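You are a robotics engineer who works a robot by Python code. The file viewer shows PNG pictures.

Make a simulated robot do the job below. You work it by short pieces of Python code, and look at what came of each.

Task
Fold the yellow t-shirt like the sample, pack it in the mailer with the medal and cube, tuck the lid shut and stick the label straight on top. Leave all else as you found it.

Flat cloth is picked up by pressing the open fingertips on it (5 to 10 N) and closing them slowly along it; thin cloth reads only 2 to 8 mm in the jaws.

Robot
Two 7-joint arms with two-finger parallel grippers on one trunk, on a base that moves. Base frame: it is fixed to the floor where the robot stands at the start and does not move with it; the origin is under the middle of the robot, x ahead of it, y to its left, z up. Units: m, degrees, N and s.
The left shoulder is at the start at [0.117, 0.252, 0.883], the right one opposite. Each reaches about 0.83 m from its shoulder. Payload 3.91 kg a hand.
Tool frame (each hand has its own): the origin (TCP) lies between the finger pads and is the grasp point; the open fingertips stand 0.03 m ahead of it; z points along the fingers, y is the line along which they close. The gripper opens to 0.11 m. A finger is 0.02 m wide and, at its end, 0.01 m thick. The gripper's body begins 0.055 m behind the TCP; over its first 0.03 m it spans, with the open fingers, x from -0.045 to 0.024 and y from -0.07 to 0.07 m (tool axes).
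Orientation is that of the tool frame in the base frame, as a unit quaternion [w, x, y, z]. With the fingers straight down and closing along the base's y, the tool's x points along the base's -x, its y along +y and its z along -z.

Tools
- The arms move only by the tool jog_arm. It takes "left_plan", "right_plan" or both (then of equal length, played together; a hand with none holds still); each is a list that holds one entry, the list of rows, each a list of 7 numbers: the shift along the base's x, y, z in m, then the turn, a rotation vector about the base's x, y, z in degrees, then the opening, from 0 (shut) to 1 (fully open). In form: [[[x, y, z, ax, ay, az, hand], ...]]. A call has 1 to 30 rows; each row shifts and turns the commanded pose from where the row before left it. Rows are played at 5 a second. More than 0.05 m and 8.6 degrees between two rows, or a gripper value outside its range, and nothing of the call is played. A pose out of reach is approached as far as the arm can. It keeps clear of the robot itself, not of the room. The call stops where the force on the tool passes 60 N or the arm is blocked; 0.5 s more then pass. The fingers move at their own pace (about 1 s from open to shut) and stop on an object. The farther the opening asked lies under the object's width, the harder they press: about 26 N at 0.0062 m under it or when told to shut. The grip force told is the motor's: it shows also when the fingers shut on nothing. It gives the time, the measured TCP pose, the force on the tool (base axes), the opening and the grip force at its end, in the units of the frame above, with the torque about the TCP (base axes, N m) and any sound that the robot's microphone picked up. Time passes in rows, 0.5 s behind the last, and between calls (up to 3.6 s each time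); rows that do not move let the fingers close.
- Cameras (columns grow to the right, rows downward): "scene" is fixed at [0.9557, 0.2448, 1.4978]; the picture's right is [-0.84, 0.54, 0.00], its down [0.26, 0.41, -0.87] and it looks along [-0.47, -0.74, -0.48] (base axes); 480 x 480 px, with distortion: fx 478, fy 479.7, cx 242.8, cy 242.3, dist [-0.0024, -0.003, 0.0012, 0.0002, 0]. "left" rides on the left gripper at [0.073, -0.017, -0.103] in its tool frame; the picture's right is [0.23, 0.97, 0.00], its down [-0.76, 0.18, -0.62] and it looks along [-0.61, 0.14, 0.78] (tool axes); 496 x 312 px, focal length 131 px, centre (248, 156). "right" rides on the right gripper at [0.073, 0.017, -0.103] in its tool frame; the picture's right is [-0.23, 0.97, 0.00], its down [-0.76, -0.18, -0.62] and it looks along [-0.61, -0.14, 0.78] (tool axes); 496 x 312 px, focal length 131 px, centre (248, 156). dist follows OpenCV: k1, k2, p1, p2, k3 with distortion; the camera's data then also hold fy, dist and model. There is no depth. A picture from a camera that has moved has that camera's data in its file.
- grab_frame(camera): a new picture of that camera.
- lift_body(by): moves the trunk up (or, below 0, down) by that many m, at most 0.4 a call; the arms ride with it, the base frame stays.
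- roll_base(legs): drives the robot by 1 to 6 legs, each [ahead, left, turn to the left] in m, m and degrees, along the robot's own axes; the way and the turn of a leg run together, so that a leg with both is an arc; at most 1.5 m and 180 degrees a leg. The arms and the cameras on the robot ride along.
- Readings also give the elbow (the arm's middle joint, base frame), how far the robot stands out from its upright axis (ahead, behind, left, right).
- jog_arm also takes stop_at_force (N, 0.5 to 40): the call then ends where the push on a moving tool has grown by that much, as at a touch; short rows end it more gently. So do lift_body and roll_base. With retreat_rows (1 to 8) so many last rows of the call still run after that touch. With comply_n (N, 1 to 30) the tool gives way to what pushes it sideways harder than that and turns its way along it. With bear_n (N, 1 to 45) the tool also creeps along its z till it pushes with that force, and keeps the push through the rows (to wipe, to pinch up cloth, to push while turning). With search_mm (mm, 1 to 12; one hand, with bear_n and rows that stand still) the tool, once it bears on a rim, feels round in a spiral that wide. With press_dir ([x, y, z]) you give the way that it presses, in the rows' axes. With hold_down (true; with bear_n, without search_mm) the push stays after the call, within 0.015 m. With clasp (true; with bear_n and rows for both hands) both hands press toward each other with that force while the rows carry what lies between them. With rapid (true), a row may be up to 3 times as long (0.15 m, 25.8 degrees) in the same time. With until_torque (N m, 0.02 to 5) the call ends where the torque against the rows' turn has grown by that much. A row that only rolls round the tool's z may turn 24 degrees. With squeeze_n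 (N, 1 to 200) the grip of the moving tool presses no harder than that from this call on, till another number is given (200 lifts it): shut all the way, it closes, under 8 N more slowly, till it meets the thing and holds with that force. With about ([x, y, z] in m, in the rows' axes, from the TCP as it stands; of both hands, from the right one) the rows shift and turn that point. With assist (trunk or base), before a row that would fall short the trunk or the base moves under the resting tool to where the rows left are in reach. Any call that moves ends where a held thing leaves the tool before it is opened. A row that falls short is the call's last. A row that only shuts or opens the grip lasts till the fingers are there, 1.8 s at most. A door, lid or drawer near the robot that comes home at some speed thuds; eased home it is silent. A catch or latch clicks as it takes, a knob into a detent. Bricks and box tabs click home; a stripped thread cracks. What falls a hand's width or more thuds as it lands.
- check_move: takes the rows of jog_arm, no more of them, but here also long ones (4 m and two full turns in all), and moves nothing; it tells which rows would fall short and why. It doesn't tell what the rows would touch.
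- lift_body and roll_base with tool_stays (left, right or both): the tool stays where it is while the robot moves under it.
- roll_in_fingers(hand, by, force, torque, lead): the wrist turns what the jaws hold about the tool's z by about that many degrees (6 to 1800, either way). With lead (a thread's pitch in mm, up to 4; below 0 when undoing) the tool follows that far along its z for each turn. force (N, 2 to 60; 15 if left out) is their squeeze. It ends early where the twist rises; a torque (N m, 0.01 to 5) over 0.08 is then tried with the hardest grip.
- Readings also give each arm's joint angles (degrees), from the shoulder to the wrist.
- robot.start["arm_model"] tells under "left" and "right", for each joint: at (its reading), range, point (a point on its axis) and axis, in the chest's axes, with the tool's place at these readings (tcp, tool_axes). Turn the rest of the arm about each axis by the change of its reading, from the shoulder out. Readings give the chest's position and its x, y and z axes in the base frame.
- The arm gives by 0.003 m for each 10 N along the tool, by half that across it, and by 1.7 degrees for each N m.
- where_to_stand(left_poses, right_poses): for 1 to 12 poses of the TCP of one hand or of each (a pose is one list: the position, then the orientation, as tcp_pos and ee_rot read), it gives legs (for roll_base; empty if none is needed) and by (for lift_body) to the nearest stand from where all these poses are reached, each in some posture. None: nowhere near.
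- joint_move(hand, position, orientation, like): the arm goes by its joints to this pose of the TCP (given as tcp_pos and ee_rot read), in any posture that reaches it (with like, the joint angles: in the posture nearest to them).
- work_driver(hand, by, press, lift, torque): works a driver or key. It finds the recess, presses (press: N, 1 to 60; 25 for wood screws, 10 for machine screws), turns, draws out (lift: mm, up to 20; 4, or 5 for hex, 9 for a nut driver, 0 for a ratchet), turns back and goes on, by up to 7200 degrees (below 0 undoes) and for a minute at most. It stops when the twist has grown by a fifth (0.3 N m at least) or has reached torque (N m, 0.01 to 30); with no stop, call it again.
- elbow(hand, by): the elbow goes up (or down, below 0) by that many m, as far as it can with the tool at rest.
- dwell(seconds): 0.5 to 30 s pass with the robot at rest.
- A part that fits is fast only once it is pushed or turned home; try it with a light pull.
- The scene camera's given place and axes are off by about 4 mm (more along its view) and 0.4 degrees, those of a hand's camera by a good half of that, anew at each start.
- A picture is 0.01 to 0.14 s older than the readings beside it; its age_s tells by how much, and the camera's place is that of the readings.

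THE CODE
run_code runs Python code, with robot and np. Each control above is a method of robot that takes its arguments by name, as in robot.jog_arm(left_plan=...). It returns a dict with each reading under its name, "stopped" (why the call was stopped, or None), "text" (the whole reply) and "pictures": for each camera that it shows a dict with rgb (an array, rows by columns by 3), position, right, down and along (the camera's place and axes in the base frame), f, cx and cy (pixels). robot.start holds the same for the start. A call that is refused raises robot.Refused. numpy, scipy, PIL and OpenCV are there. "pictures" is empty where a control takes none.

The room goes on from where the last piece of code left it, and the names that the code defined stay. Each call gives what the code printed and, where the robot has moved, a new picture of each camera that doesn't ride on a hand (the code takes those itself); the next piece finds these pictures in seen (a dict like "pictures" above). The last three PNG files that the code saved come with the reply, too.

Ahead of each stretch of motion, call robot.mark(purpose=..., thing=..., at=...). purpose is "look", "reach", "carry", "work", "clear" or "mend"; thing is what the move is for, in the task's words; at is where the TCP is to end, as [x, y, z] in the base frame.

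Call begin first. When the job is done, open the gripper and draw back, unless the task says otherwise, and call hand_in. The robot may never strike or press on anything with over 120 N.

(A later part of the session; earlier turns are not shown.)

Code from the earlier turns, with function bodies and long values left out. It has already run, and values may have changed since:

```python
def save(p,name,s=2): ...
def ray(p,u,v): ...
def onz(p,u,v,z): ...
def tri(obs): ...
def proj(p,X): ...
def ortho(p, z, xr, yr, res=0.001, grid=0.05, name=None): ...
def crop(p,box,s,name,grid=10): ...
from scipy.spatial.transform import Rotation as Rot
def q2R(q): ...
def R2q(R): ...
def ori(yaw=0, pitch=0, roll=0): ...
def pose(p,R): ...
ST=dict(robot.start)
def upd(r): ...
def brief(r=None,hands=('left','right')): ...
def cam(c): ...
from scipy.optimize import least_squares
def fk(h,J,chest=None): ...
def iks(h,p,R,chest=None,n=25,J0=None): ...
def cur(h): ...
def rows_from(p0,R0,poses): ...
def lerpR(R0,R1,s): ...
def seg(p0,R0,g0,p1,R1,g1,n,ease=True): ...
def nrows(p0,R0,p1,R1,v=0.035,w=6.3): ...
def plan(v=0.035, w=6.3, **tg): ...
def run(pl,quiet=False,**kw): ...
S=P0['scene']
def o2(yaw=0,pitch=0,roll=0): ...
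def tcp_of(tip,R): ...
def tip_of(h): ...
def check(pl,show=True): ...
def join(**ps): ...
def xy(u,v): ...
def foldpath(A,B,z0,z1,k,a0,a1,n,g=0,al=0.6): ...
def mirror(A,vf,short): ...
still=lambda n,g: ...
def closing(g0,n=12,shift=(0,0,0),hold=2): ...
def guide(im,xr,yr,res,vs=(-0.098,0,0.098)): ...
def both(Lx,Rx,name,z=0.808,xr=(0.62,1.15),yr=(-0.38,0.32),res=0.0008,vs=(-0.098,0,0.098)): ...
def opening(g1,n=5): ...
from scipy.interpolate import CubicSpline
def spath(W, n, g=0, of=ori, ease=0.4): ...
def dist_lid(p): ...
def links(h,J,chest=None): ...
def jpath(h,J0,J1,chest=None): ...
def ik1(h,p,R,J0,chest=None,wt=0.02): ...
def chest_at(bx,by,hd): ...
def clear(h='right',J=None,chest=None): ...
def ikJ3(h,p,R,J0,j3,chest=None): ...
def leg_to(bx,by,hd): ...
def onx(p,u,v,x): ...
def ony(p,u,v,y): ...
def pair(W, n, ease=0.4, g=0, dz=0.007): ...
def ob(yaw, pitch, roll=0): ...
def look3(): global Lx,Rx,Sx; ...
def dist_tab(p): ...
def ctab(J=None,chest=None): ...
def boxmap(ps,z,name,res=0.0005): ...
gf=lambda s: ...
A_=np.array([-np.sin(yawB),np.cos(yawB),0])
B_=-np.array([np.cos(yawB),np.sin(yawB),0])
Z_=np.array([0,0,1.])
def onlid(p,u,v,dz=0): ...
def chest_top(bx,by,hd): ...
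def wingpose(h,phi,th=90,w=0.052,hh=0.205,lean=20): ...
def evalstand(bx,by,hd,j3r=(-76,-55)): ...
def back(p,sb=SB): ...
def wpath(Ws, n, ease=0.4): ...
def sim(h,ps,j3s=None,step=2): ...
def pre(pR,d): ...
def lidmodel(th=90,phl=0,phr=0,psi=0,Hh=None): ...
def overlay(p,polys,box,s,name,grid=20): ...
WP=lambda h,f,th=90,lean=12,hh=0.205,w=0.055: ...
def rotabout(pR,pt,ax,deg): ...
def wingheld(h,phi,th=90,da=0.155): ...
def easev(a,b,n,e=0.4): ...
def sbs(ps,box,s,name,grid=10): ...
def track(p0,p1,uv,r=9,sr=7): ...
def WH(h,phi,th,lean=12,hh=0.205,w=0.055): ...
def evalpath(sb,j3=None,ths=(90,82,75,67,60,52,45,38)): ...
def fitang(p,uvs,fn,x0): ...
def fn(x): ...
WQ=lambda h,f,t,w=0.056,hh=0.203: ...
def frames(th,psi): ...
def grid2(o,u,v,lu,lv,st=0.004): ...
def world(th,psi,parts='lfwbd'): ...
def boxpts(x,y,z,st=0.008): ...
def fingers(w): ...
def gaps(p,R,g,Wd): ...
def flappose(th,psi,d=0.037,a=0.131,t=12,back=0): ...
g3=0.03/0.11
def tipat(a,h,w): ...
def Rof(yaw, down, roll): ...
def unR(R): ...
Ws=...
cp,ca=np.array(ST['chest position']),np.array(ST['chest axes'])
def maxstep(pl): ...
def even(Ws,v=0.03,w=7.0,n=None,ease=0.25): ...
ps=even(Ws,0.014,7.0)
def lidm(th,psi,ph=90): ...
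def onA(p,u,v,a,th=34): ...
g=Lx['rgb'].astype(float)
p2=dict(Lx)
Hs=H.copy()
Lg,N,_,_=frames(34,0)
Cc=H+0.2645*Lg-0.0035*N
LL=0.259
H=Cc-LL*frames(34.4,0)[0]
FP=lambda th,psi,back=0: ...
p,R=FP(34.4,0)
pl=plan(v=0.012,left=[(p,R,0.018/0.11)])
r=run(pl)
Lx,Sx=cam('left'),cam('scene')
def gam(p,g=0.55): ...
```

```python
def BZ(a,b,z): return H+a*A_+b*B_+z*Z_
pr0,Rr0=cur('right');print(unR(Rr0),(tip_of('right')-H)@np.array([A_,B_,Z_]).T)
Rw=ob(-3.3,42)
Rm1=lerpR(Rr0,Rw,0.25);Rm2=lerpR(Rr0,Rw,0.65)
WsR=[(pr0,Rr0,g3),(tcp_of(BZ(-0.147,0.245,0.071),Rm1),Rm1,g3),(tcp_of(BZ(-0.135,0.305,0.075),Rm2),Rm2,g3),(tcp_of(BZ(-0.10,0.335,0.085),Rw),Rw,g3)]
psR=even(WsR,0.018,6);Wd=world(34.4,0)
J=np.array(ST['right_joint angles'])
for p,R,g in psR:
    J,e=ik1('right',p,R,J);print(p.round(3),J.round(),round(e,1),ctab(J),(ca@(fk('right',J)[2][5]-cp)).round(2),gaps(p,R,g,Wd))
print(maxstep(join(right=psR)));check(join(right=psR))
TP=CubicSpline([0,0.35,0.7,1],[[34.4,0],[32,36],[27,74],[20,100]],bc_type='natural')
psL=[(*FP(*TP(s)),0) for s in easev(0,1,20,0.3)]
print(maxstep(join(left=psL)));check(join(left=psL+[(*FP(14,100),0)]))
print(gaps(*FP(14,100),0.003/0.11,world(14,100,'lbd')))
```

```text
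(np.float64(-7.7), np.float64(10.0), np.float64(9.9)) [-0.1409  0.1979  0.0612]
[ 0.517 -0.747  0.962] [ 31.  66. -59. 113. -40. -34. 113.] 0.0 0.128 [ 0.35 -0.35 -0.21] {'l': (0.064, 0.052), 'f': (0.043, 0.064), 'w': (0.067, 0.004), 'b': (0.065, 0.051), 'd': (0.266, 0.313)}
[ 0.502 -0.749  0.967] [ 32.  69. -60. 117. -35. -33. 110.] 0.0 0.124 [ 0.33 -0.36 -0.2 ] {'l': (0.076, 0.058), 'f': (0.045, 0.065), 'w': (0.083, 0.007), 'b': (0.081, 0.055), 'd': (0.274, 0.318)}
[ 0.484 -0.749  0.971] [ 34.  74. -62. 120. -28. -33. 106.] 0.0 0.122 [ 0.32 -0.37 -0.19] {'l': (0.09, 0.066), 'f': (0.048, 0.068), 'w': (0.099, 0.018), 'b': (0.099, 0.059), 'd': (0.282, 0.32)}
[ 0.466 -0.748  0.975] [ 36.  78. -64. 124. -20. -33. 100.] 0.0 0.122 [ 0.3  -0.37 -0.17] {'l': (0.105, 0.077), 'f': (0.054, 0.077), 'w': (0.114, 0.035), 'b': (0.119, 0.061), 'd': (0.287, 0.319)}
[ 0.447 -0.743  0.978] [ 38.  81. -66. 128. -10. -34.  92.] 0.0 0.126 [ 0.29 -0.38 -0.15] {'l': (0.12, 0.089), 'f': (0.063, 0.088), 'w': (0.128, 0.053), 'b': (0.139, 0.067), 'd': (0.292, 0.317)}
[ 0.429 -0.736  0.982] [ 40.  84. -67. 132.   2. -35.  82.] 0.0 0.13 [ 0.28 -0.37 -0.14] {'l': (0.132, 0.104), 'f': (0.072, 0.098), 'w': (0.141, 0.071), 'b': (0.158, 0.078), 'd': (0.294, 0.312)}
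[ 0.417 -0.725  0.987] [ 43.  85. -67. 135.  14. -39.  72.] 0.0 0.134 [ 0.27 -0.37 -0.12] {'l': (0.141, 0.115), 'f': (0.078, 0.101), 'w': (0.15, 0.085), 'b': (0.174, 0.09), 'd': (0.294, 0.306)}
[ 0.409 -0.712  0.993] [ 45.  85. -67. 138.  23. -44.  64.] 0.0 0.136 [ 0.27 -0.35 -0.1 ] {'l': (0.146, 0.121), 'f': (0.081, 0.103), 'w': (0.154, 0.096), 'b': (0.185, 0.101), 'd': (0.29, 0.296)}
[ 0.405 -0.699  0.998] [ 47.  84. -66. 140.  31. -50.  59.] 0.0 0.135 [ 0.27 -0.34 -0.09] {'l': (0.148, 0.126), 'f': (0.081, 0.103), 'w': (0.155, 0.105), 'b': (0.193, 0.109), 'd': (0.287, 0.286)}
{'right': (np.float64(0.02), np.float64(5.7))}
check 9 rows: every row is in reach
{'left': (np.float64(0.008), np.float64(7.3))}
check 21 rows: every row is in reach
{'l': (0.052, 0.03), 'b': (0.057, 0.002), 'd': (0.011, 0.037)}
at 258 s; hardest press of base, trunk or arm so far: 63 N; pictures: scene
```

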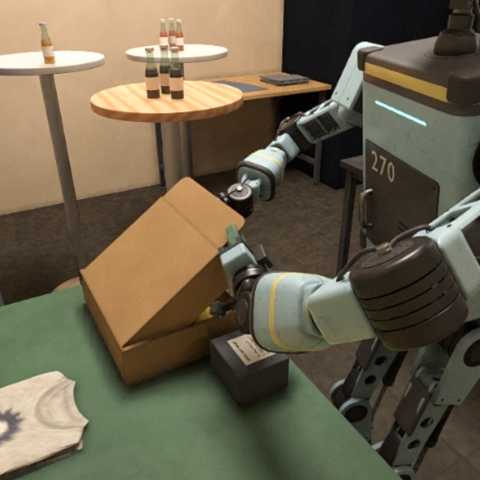

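```python
robot.mark(purpose='work',thing="the lid's front flap",at=[float(x) for x in FP(20,100)[0]])
r=run({'left':still(1,0)},squeeze_n=200)
assert 0.0015<ST['left_grip_width']<0.005
print(ST['left_torque'])
psL=[(*FP(*TP(s)),0) for s in easev(0,0.95,19,0.3)];print(TP(0.95))
rl=rows_from(*FP(34.4,0),psL);rr=still(2,g3)+join(right=psR)['right']
rl=still(7,0)+rl;rr=rr+still(len(rl)-len(rr),g3)
pl={'left':rl,'right':rr};print(maxstep(pl),len(rl))
r=run(pl,squeeze_n=200);print(ST['left_torque'],ctab())
Lx,Rx,Sx=cam('left'),cam('right'),cam('scene')
th_,ps_=TP(0.95)
overlay(gam(Lx),lidm(th_,ps_),(150,10,350,190),5,'a.png',10);save(gam(Rx,0.7),'b.png',2);overlay(Sx,lidm(th_,ps_),(60,180,310,400),4,'c.png')
```

```text
t 258.5 stopped: None
left [ 0.5254 -0.4436  1.0621] z [-0.34 -0.92  0.2 ] y [ 0.56 -0.02  0.83] F [1.6, -0.8, 2.6] w 0.0019 gf 26.0 J [90.1, 29.4, -122.5, 98.5, -124.8, -48.2, 139.9] el [0.5791, -0.0179, 1.203]
  > left joints allow a turn about the tool's z of: [340.0, -40.0]
  > hardest press of base, trunk or arm so far: 63 N
  > stops so far: 2
[0.03, -0.19, -0.12]
[21.2532 95.9473]
{'left': (np.float64(0.008), np.float64(7.3)), 'right': (np.float64(0.02), np.float64(5.7))} 26
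t 264.5 stopped: None
left [ 0.5212 -0.444   0.9434] z [-0.15 -0.93 -0.32] y [-0.96  0.06  0.27] F [0.2, -1.2, 0.7] w 0.0022 gf 26.1 J [75.0, 34.0, -106.9, 103.5, -144.1, -4.3, 42.9] el [0.5558, 0.0121, 1.137]
right [ 0.4049 -0.6996  0.9979] z [ 0.67 -0.04 -0.74] y [ 0.07  1.   -0.  ] F [-0.1, 0.1, 0.4] w 0.0298 gf 0.2 J [46.9, 83.5, -65.1, 140.2, 30.6, -50.6, 59.3] el [0.03, -0.858, 1.2151]
  > left joints allow a turn about the tool's z of: [230.0, -170.0]
  > right joints allow a turn about the tool's z of: [110.0, -230.0]
  > hardest press of base, trunk or arm so far: 63 N
  > stops so far: 2
[0.22, 0.32, -0.13] 0.134
at 265 s; hardest press of base, trunk or arm so far: 63 N; pictures: scene, a.png, b.png, c.png
```

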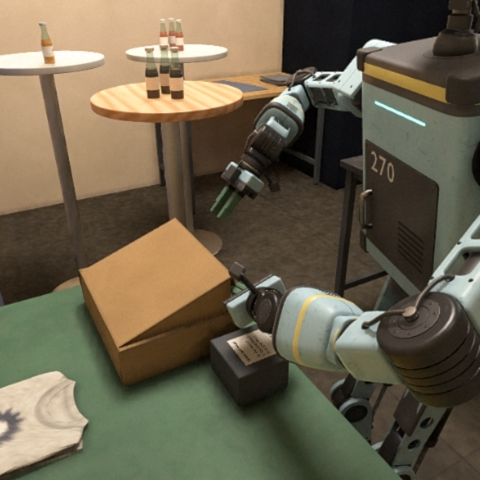

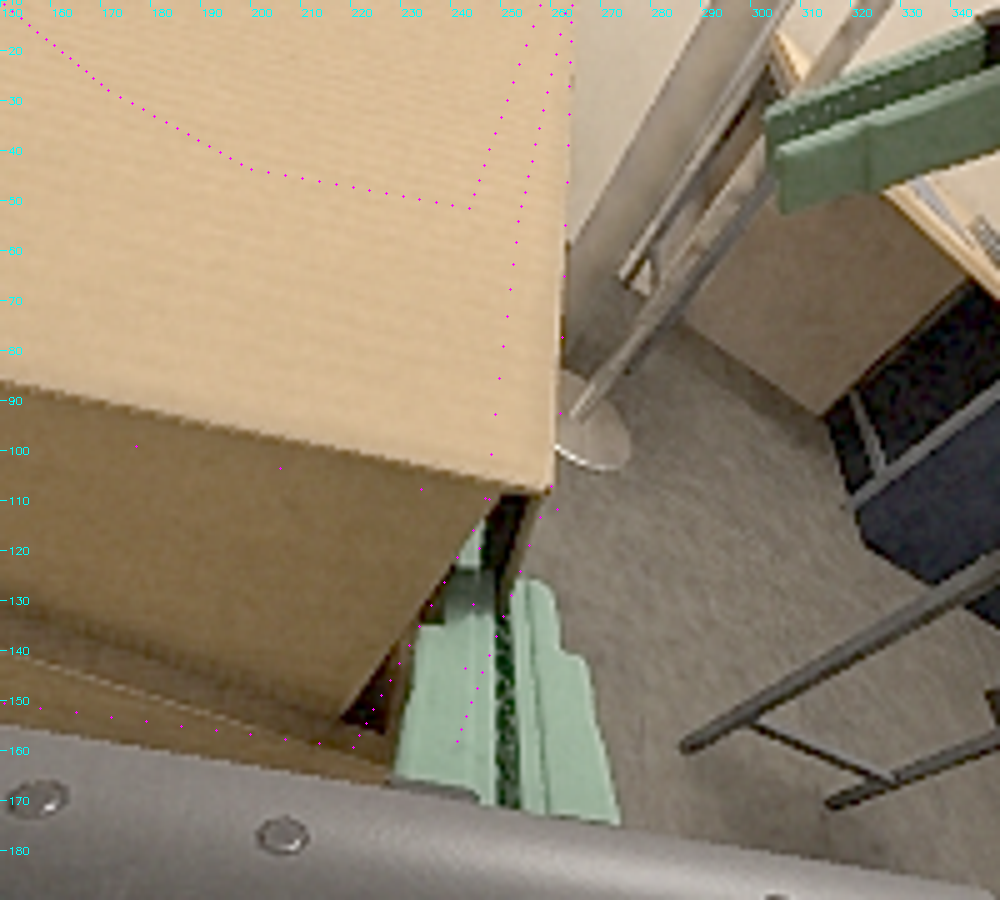

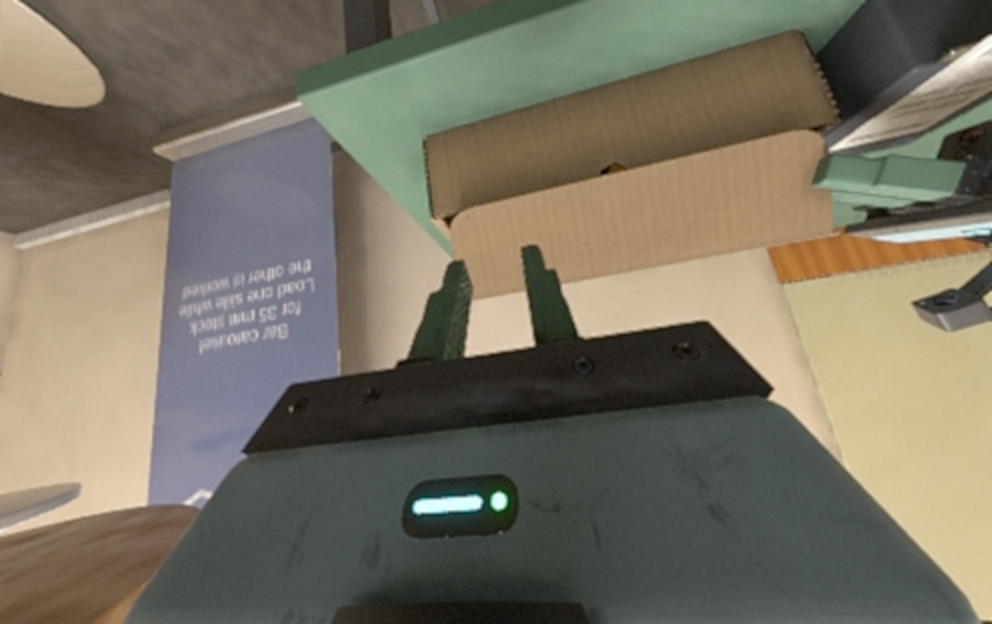

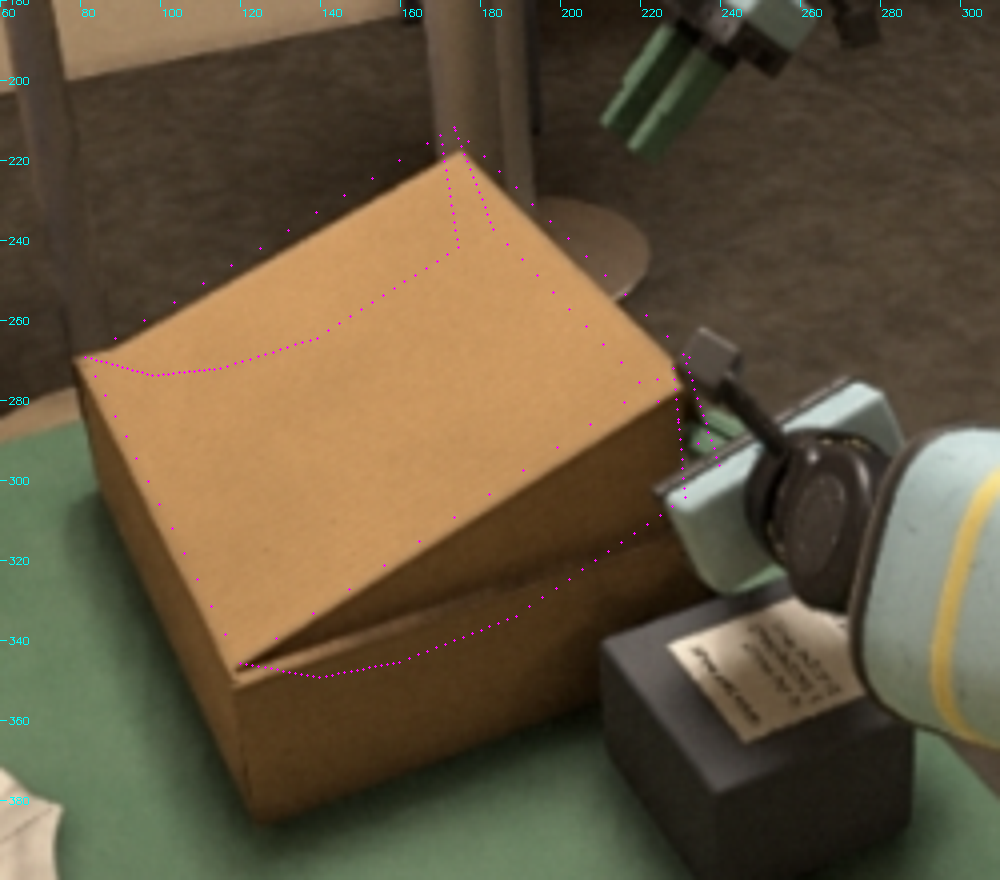

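```python
def intool(p,u,v,a,h='left'):
    o,d=ray(p,u,v);X=o+d*(a-(o-H)@A_)/(d@A_);pt,Rt=cur(h);return Rt.inv().apply(X-pt).round(4),((X-H)@np.array([B_,Z_]).T).round(4)
for nm,uv in(('wing top',(250,108.3)),('wing',(241.3,121.5)),('wing',(233,133)),('wing corner',(218.3,153.5)),('lid corner',(259.5,107.5)),('lid edge',(150,86))):
    print(nm,intool(Lx,*uv,0.154))
crop(gam(Lx),(205,95,285,175),12,'a.png',10)
crop(gam(Rx,0.7),(200,0,440,170),5,'b.png',10)
```

```text
wing top (array([ 0.0428, -0.0081, -0.0075]), array([0.2339, 0.0919]))
wing (array([ 0.0294, -0.0121, -0.0026]), array([0.234 , 0.0771]))
wing (array([ 0.0145, -0.0169,  0.0027]), array([0.2336, 0.0606]))
wing corner (array([-0.0228, -0.0291,  0.0161]), array([0.2327, 0.0191]))
lid corner (array([ 0.0452, -0.0018, -0.0083]), array([0.2394, 0.0961]))
lid edge (array([ 0.042 , -0.0754, -0.0073]), array([0.1695, 0.0727]))
at 265 s; hardest press of base, trunk or arm so far: 63 N; pictures: a.png, b.png
```

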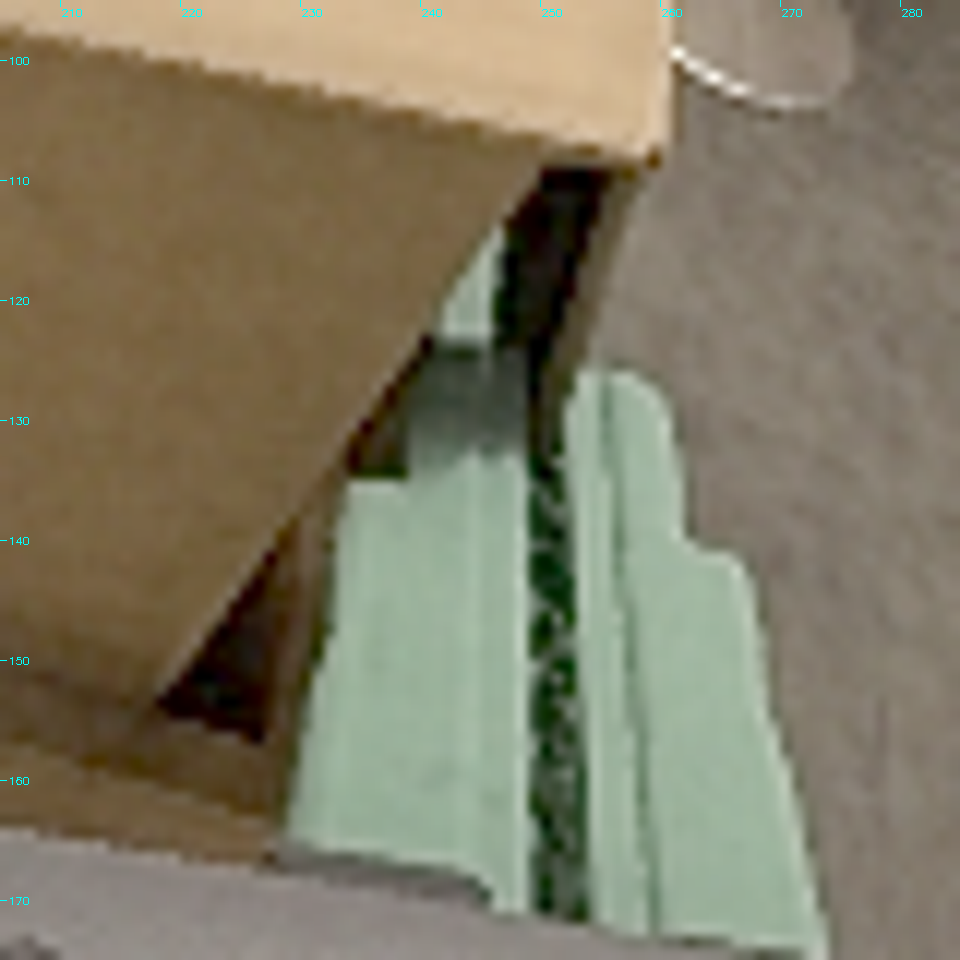

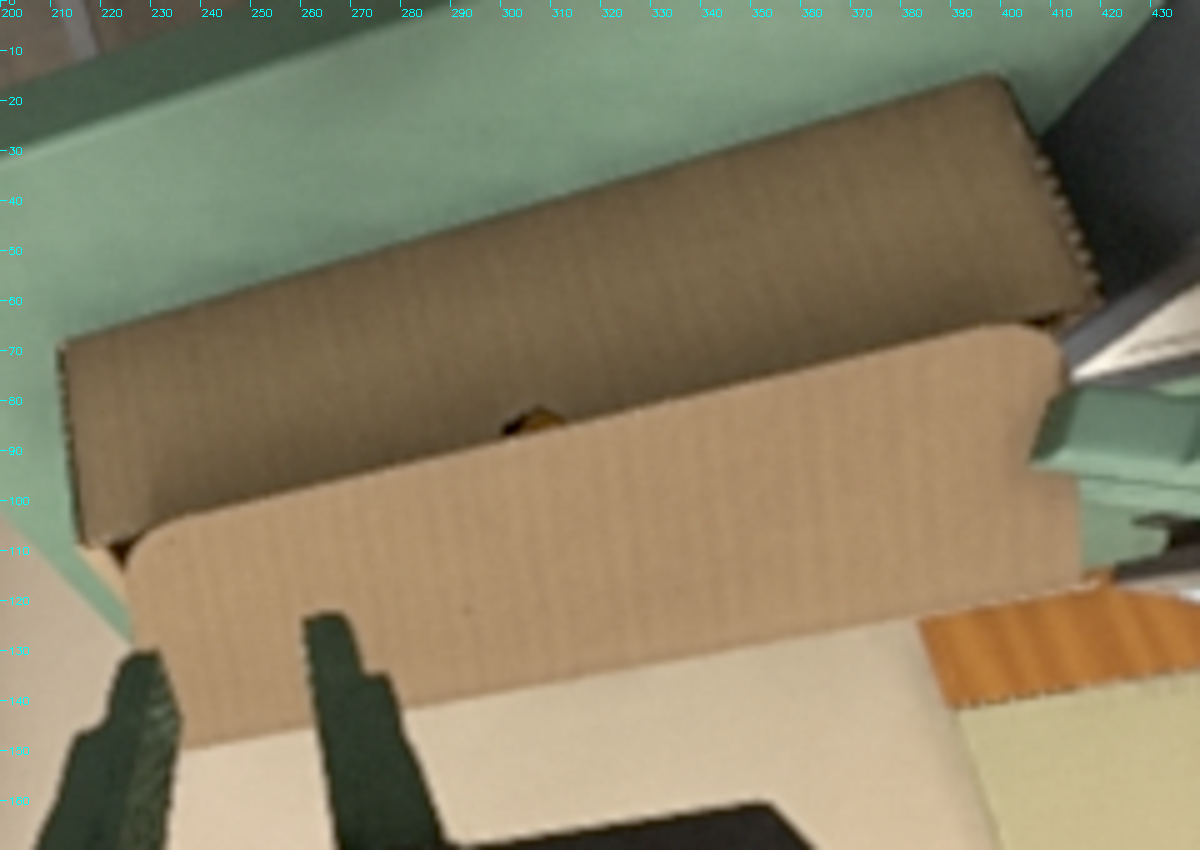

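```python
sbs([S,Sx],(65,255,150,395),6,'a.png')
crop(Sx,(150,200,270,345),7,'b.png',10)
crop(gam(Rx,0.7),(370,5,435,125),8,'c.png',10)
```

```text
at 265 s; hardest press of base, trunk or arm so far: 63 N; pictures: a.png, b.png, c.png
```

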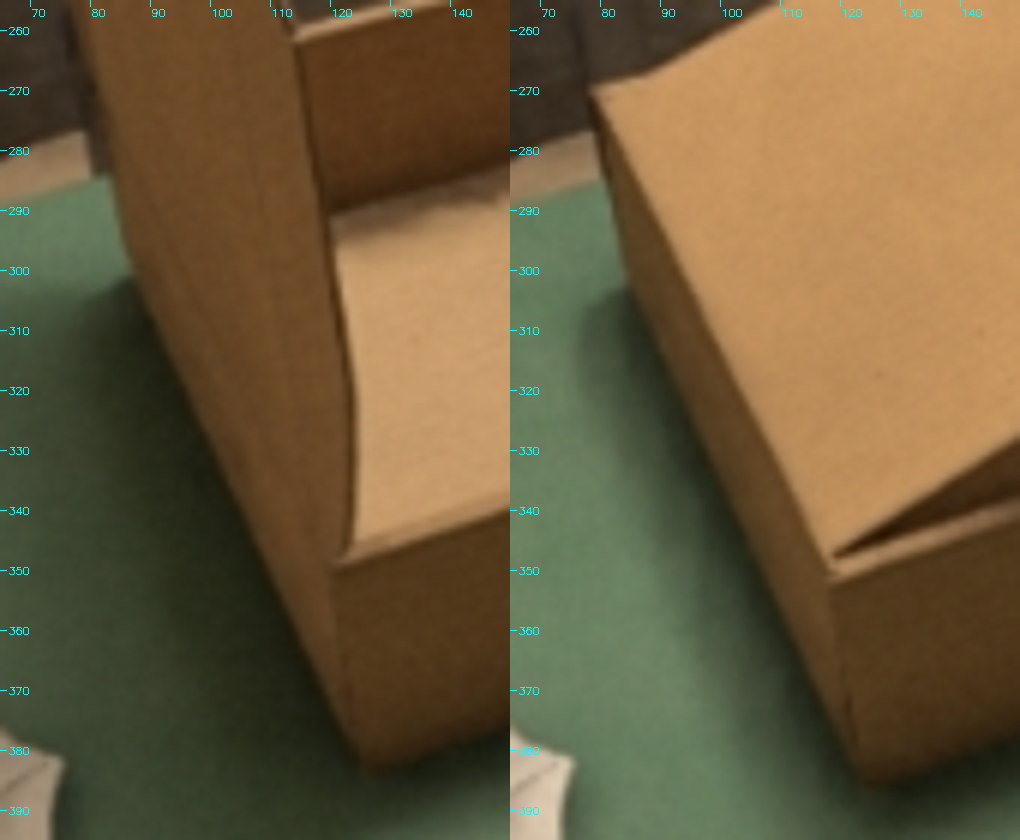

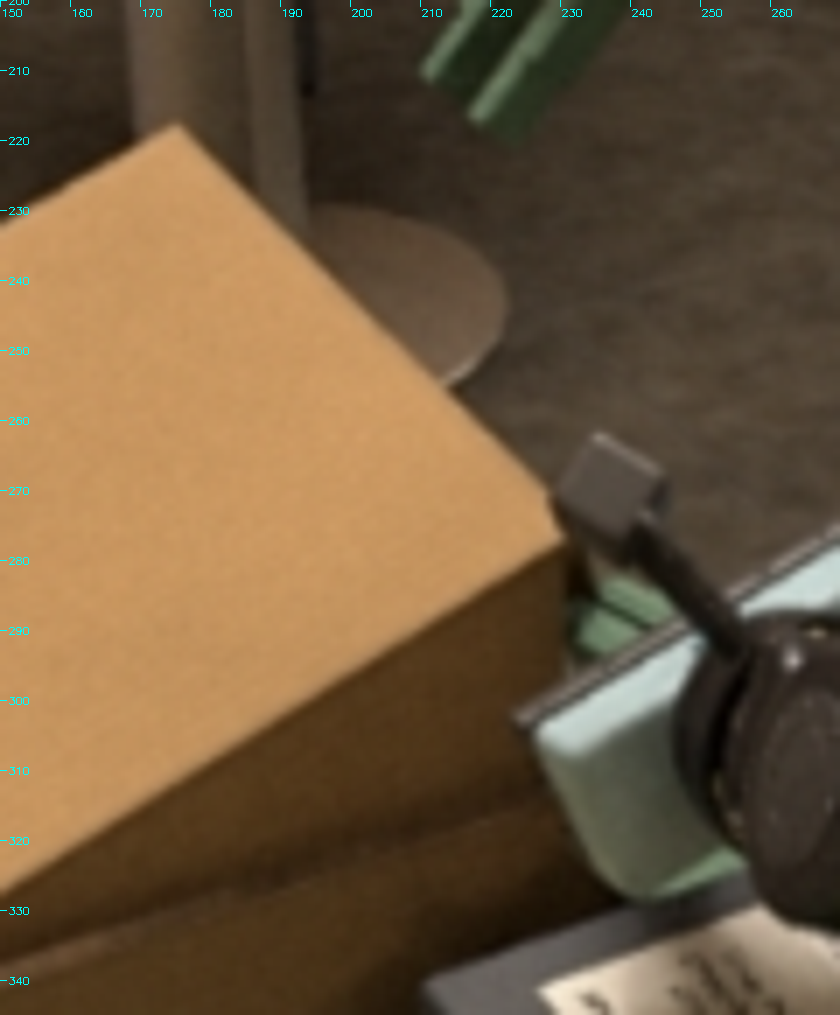

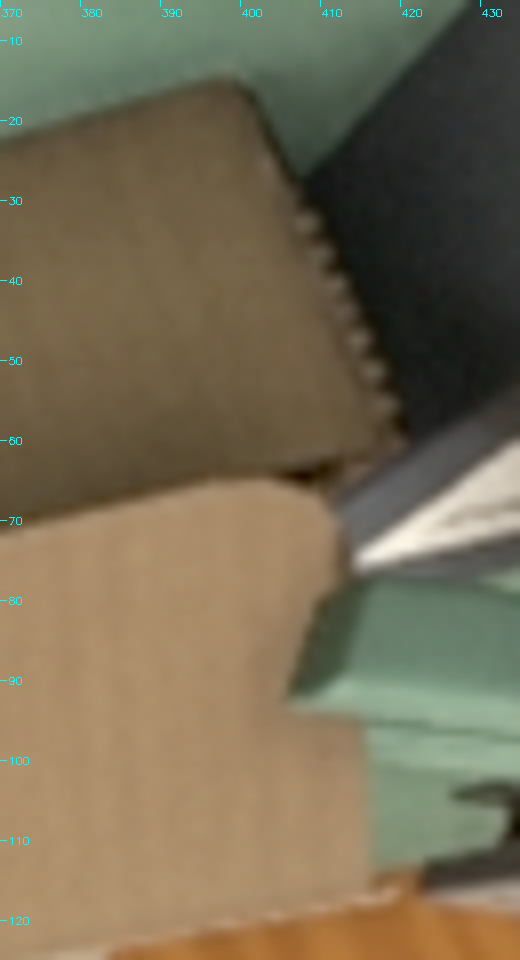

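```python
def bz(p,u,v,a):
    o,d=ray(p,u,v);X=o+d*(a-(o-H)@A_)/(d@A_);return (X-H)@np.array([B_,Z_]).T
def ang(p,u0,u1,a):
    d=bz(p,*u1,a)-bz(p,*u0,a);return round(np.degrees(np.arctan2(-d[1],d[0])),1),round(np.linalg.norm(d),4)
for a in(0.154,0.158):
    print('a',a,'lid',ang(Lx,(150,86),(250,106.3),a),'wing edge',ang(Lx,(250,108.5),(218.3,153.5),a),'flap outer',ang(Lx,(258.8,110),(252.7,127),a-0.005),'flap inner',ang(Lx,(255.3,110),(250,127),a-0.005))
def fitR(p,obs,x0):
    def model(x):
        Hh=H+x[0]*B_+x[1]*A_+x[2]*Z_;Q=Rot.from_euler('z',x[3],degrees=True);Lg,N,Fd,Fn=frames(x[4],x[5])
        P=lambda v:Hh+Q.apply(v)
        fw=LL+0.0055
        return {'tr':P(-0.1645*A_+fw*B_-0.002*Z_),'tl':P(0.1645*A_+fw*B_-0.002*Z_),'br':P(-0.1645*A_+fw*B_-0.086*Z_),'bl':P(0.1645*A_+fw*B_-0.086*Z_),
                'cr':P(-x[6]*A_+LL*Lg-0.0015*N-0.0015*Fn),'cl':P(x[6]*A_+LL*Lg-0.0015*N-0.0015*Fn),'er':P(-x[6]*A_+LL*Lg+x[7]*Fd-0.0015*Fn),'el':P(x[6]*A_+LL*Lg+x[7]*Fd-0.0015*Fn)}
    def f(x):
        m=model(x);return np.r_[np.concatenate([proj(p,m[k])[0]-np.array(v) for k,v in obs.items()]),(x[7]-0.078)*500,(x[6]-0.149)*300]
    s=least_squares(f,x0,x_scale=[.01,.01,.01,1,1,1,.01,.01]);return s.x.round(4),s.fun.round(1)
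print(fitR(Rx,{'tr':(215.8,109),'br':(212,69),'bl':(400,14.5),'tl':(420.5,60),'cr':(236,150),'cl':(416.3,117.5),'er':(222.7,106.3),'el':(411.4,61.3)},[0,0,0,0,21,96,0.149,0.078]))
```

```text
a 0.154 lid (np.float64(-18.0), np.float64(0.0669)) wing edge (np.float64(91.0), np.float64(0.0727)) flap outer (np.float64(74.4), np.float64(0.0191)) flap inner (np.float64(73.5), np.float64(0.019))
a 0.158 lid (np.float64(-18.0), np.float64(0.0635)) wing edge (np.float64(91.0), np.float64(0.069)) flap outer (np.float64(74.4), np.float64(0.0182)) flap inner (np.float64(73.5), np.float64(0.0181))
(array([-0.0021, -0.0003, -0.0019, -0.7387, 17.6411, 91.6644,  0.1465,
        0.0798]), array([ 0.3, -0.8, -0.4,  0.6,  0.8,  1.1,  0. , -0.9, -2.3,  0.9, -0.9,
       -1. ,  1.8,  0.2,  0.5,  0.2,  0.9, -0.7]))
at 265 s; hardest press of base, trunk or arm so far: 63 N; pictures: none, as the robot has not moved
```

```python
pt,Rt=cur('left')
def boxedges(x,y,z):
    c=lambda i,j,k:pt+Rt.apply([x[i],y[j],z[k]])
    return [[c(0,0,k),c(1,0,k),c(1,1,k),c(0,1,k),c(0,0,k)] for k in(0,1)]+[[c(i,j,0),c(i,j,1)] for i in(0,1) for j in(0,1)]
def handpolys():
    w=ST['left_grip_width']/2
    return boxedges((-0.01,0.01),(w,w+0.01),(0.005,0.03))+boxedges((-0.01,0.01),(-w,-w-0.01),(0.005,0.03))+boxedges((-0.045,0.024),(-0.07,0.07),(-0.085,-0.055))
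overlay(gam(Rx,0.7),handpolys(),(380,40,496,170),7,'a.png',10);overlay(Sx,handpolys(),(200,250,300,350),8,'b.png',10)
def fitS(p,obs,x0):
    def model(x):
        Hh=H+x[0]*B_+x[1]*A_+x[2]*Z_;Q=Rot.from_euler('z',x[3],degrees=True);Lg,N,Fd,Fn=frames(x[4],0);P=lambda v:Hh+Q.apply(v)
        return {'hl':P(0.1645*A_-0.0015*B_-0.002*Z_),'hr':P(-0.1645*A_-0.0015*B_-0.002*Z_),'bl':P(0.1645*A_-0.0015*B_-0.086*Z_),'br':P(-0.1645*A_-0.0015*B_-0.086*Z_),'cr':P(-0.154*A_+LL*Lg-0.0015*N),'cl':P(0.154*A_+LL*Lg-0.0015*N)}
    f=lambda x:np.concatenate([proj(p,model(x)[k])[0]-np.array(v) for k,v in obs.items()])
    s=least_squares(f,x0,x_scale=[.01,.01,.01,1,1]);return s.x.round(4),s.fun.round(1)
print(fitS(Sx,{'hl':(118,351.5),'hr':(78,269.8),'bl':(124,386.5),'br':(85,303),'cr':(175.5,217.3),'cl':(231.5,276.3)},[0,0,0,0,20]))
```

```text
(array([-0.0048,  0.0023, -0.0041, -0.3635, 18.6632]), array([ 0.5,  1.9,  0.9,  0.8, -0.1, -0.2, -0.5, -3.6, -1.3,  0.3,  0.3,
        0.1]))
at 265 s; hardest press of base, trunk or arm so far: 63 N; pictures: a.png, b.png
```

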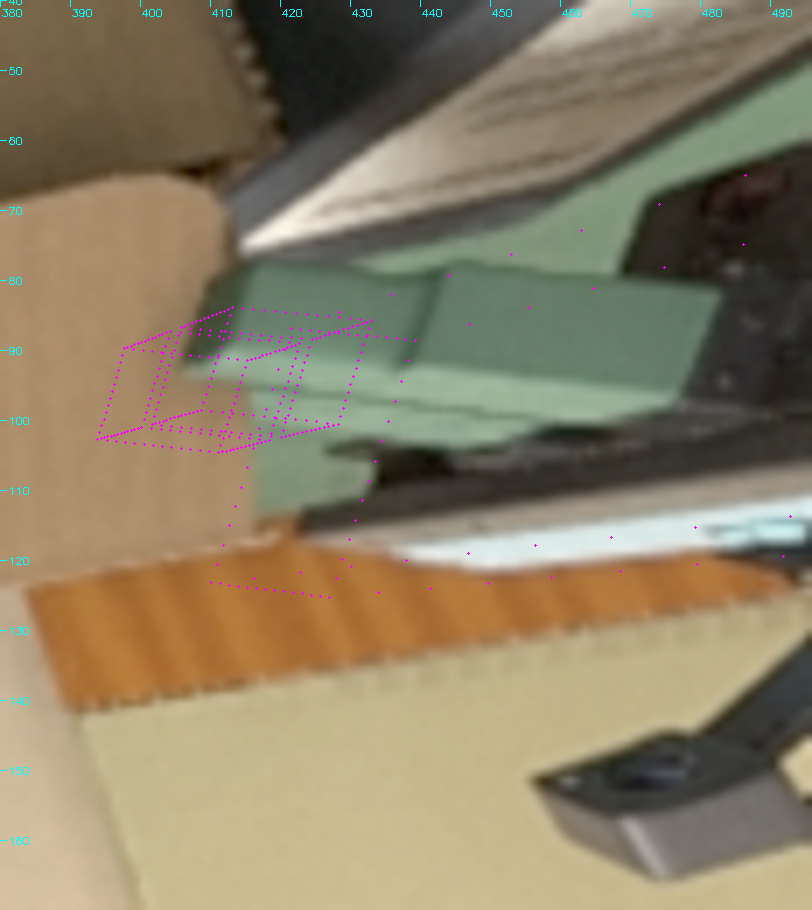

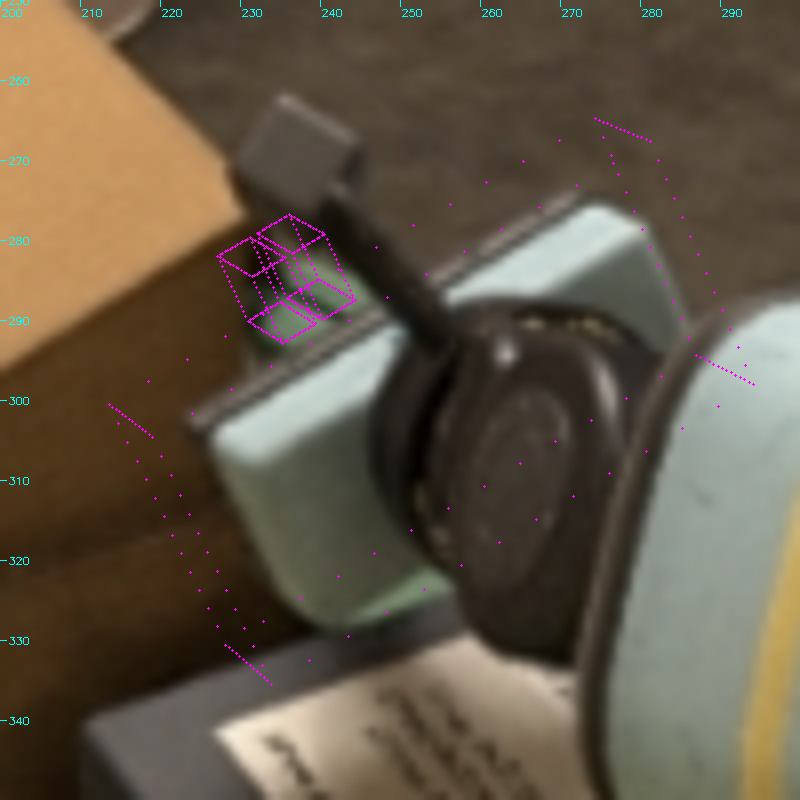

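```python
a0=TP(0.95);T0=np.array(ST['left_torque']);F0_=np.array(ST['left_wrist_force'])
psL=[(*FP(a0[0]+(22-a0[0])*min(1,2*s),a0[1]+(106.5-a0[1])*s),0) for s in np.linspace(0,1,6)[1:]]
pl={'left':rows_from(*FP(*a0),psL)};assert check(pl)
r=run(pl,until_torque=0.3);print(ST['left_torque'],T0,F0_)
Lx,Rx,Sx=cam('left'),cam('right'),cam('scene')
crop(gam(Lx),(205,90,285,170),12,'a.png',10);crop(gam(Rx,0.7),(200,0,440,170),5,'b.png',10);crop(Sx,(60,180,310,400),4,'c.png',10)
```

```text
check 5 rows: every row is in reach
t 266.1 stopped: None
left [ 0.5301 -0.4447  0.945 ] z [-0.09 -0.94 -0.34] y [-0.99  0.06  0.11] F [-0.4, -0.2, -0.2] w 0.0022 gf 26.2 J [71.8, 35.0, -102.3, 104.4, -148.7, 0.3, 36.4] el [0.5499, 0.0191, 1.126]
  > left joints allow a turn about the tool's z of: [220.0, -200.0]
  > hardest press of base, trunk or arm so far: 63 N
  > stops so far: 2
[0.25, 0.5, 0.0] [ 0.22  0.32 -0.13] [ 0.2 -1.2  0.7]
at 266 s; hardest press of base, trunk or arm so far: 63 N; pictures: scene, a.png, b.png, c.png
```

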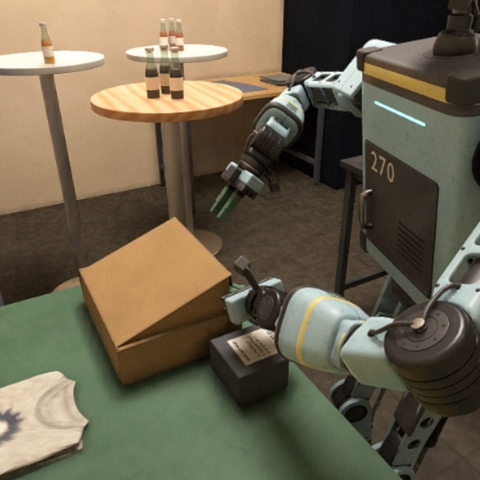

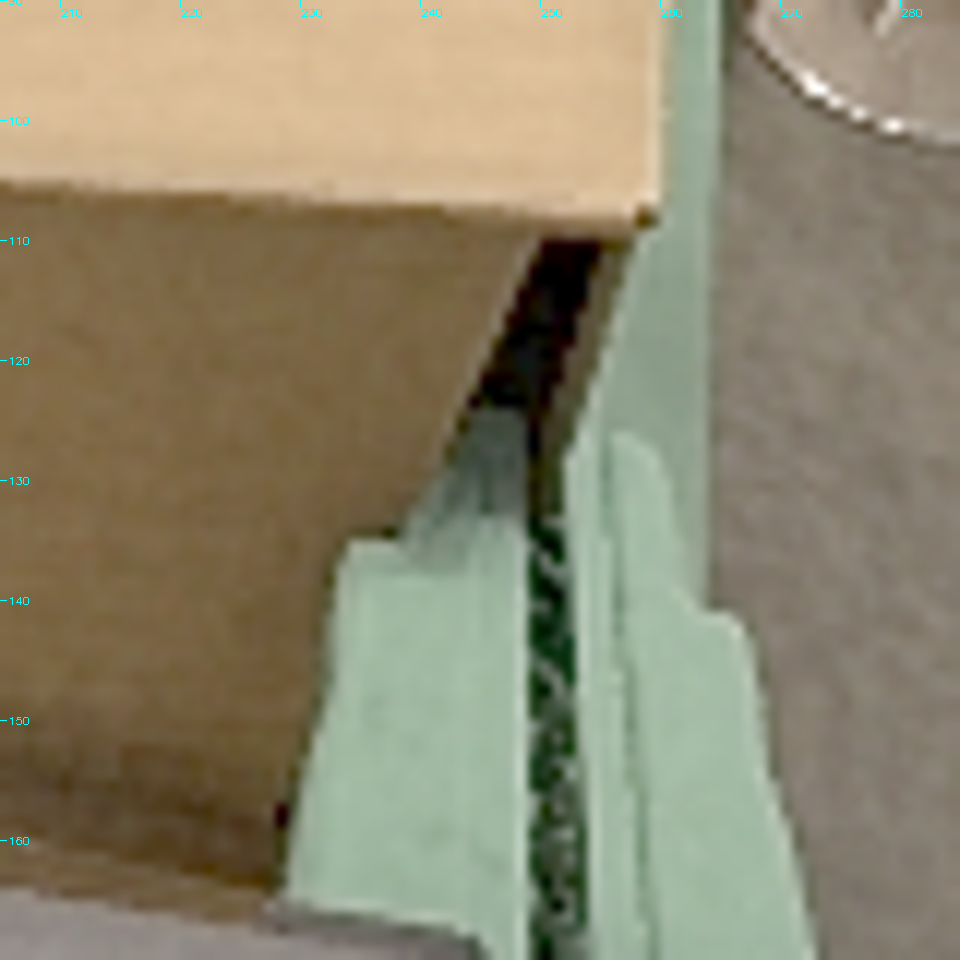

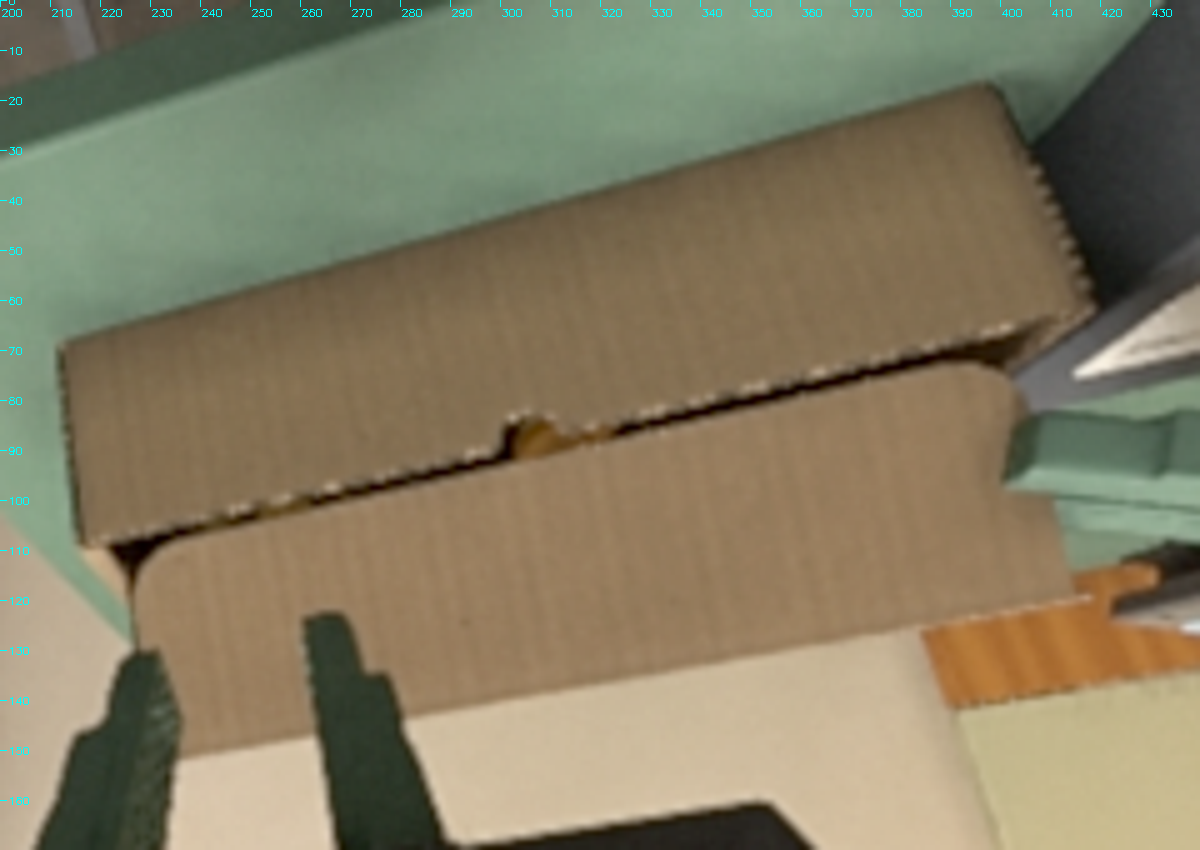

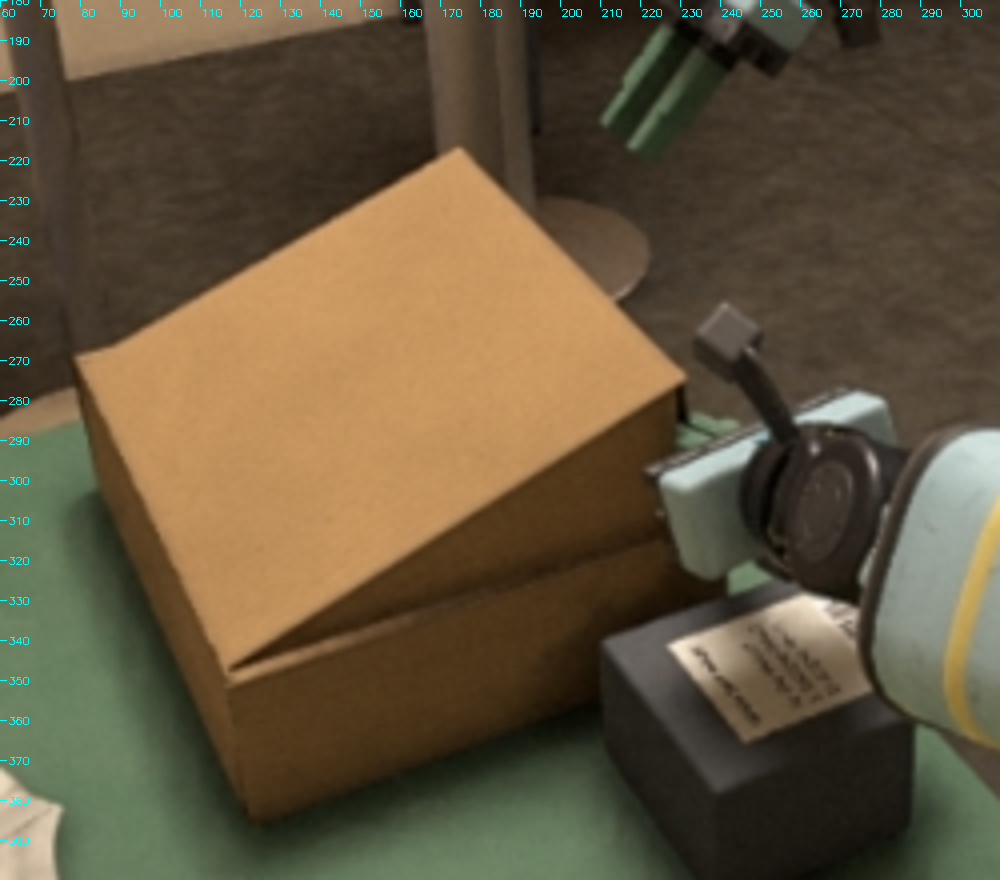

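```python
x,e=fitR(Rx,{'tr':(215.8,109),'br':(212,69),'bl':(398,16),'tl':(419,61.5),'cr':(236,151),'cl':(414.7,120),'er':(225.7,110.5),'el':(402.3,69.5)},[0,0,0,0,19,100,0.147,0.079]);print(x,e)
th,psi=x[4],x[5];print('tip B',LL*np.cos(np.radians(th))+x[7]*np.cos(np.radians(psi-th))+0.0015,'wall inner',LL+0.0025,'tip z',LL*np.sin(np.radians(th))-x[7]*np.sin(np.radians(psi-th)))
print('lid',ang(Lx,(205,105.2),(255,107.5),0.15),'flap outer',ang(Lx,(258.3,110),(252.7,127),0.145),'wing',ang(Lx,(250.2,110),(239.5,133),0.15))
```

```text
[ -0.0036  -0.0019  -0.0022  -1.1202  18.3274 100.4193   0.1465   0.0789] [ 0.5 -0.8 -0.3  0.6  1.3  1.3 -0.3 -1.1 -1.9  1.3 -0.9 -1.1  1.2 -0.1
  0.4  0.2  0.5 -0.7]
tip B 0.25821770272885214 wall inner 0.2615 tip z 0.003291968934826514
lid (np.float64(-18.7), np.float64(0.0383)) flap outer (np.float64(83.0), np.float64(0.0199)) wing (np.float64(91.5), np.float64(0.0286))
at 266 s; hardest press of base, trunk or arm so far: 63 N; pictures: none, as the robot has not moved
```

```python
psL=[(*FP(t,106.5),0) for t in np.linspace(22,18.0,6)[1:]]
pl={'left':rows_from(*FP(22,106.5),psL)}
r=run(pl,stop_at_force=3);print(ST['left_torque'])
Lx,Rx,Sx=cam('left'),cam('right'),cam('scene')
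crop(gam(Lx),(190,80,290,180),10,'a.png',10);crop(gam(Rx,0.7),(200,0,480,170),4,'b.png',10);crop(Sx,(60,180,310,400),4,'c.png',10)
```

```text
t 267.7 stopped: None
left [ 0.5272 -0.4444  0.9279] z [-0.07 -0.94 -0.34] y [-1.    0.06  0.04] F [0.7, 0.1, -0.1] w 0.0022 gf 26.3 J [67.1, 34.7, -99.3, 103.1, -151.9, 1.4, 32.3] el [0.5398, 0.0211, 1.1059]
  > left joints allow a turn about the tool's z of: [210.0, -210.0]
  > hardest press of base, trunk or arm so far: 63 N
  > stops so far: 2
[-0.17, 0.43, 0.06]
at 268 s; hardest press of base, trunk or arm so far: 63 N; pictures: scene, a.png, b.png, c.png
```

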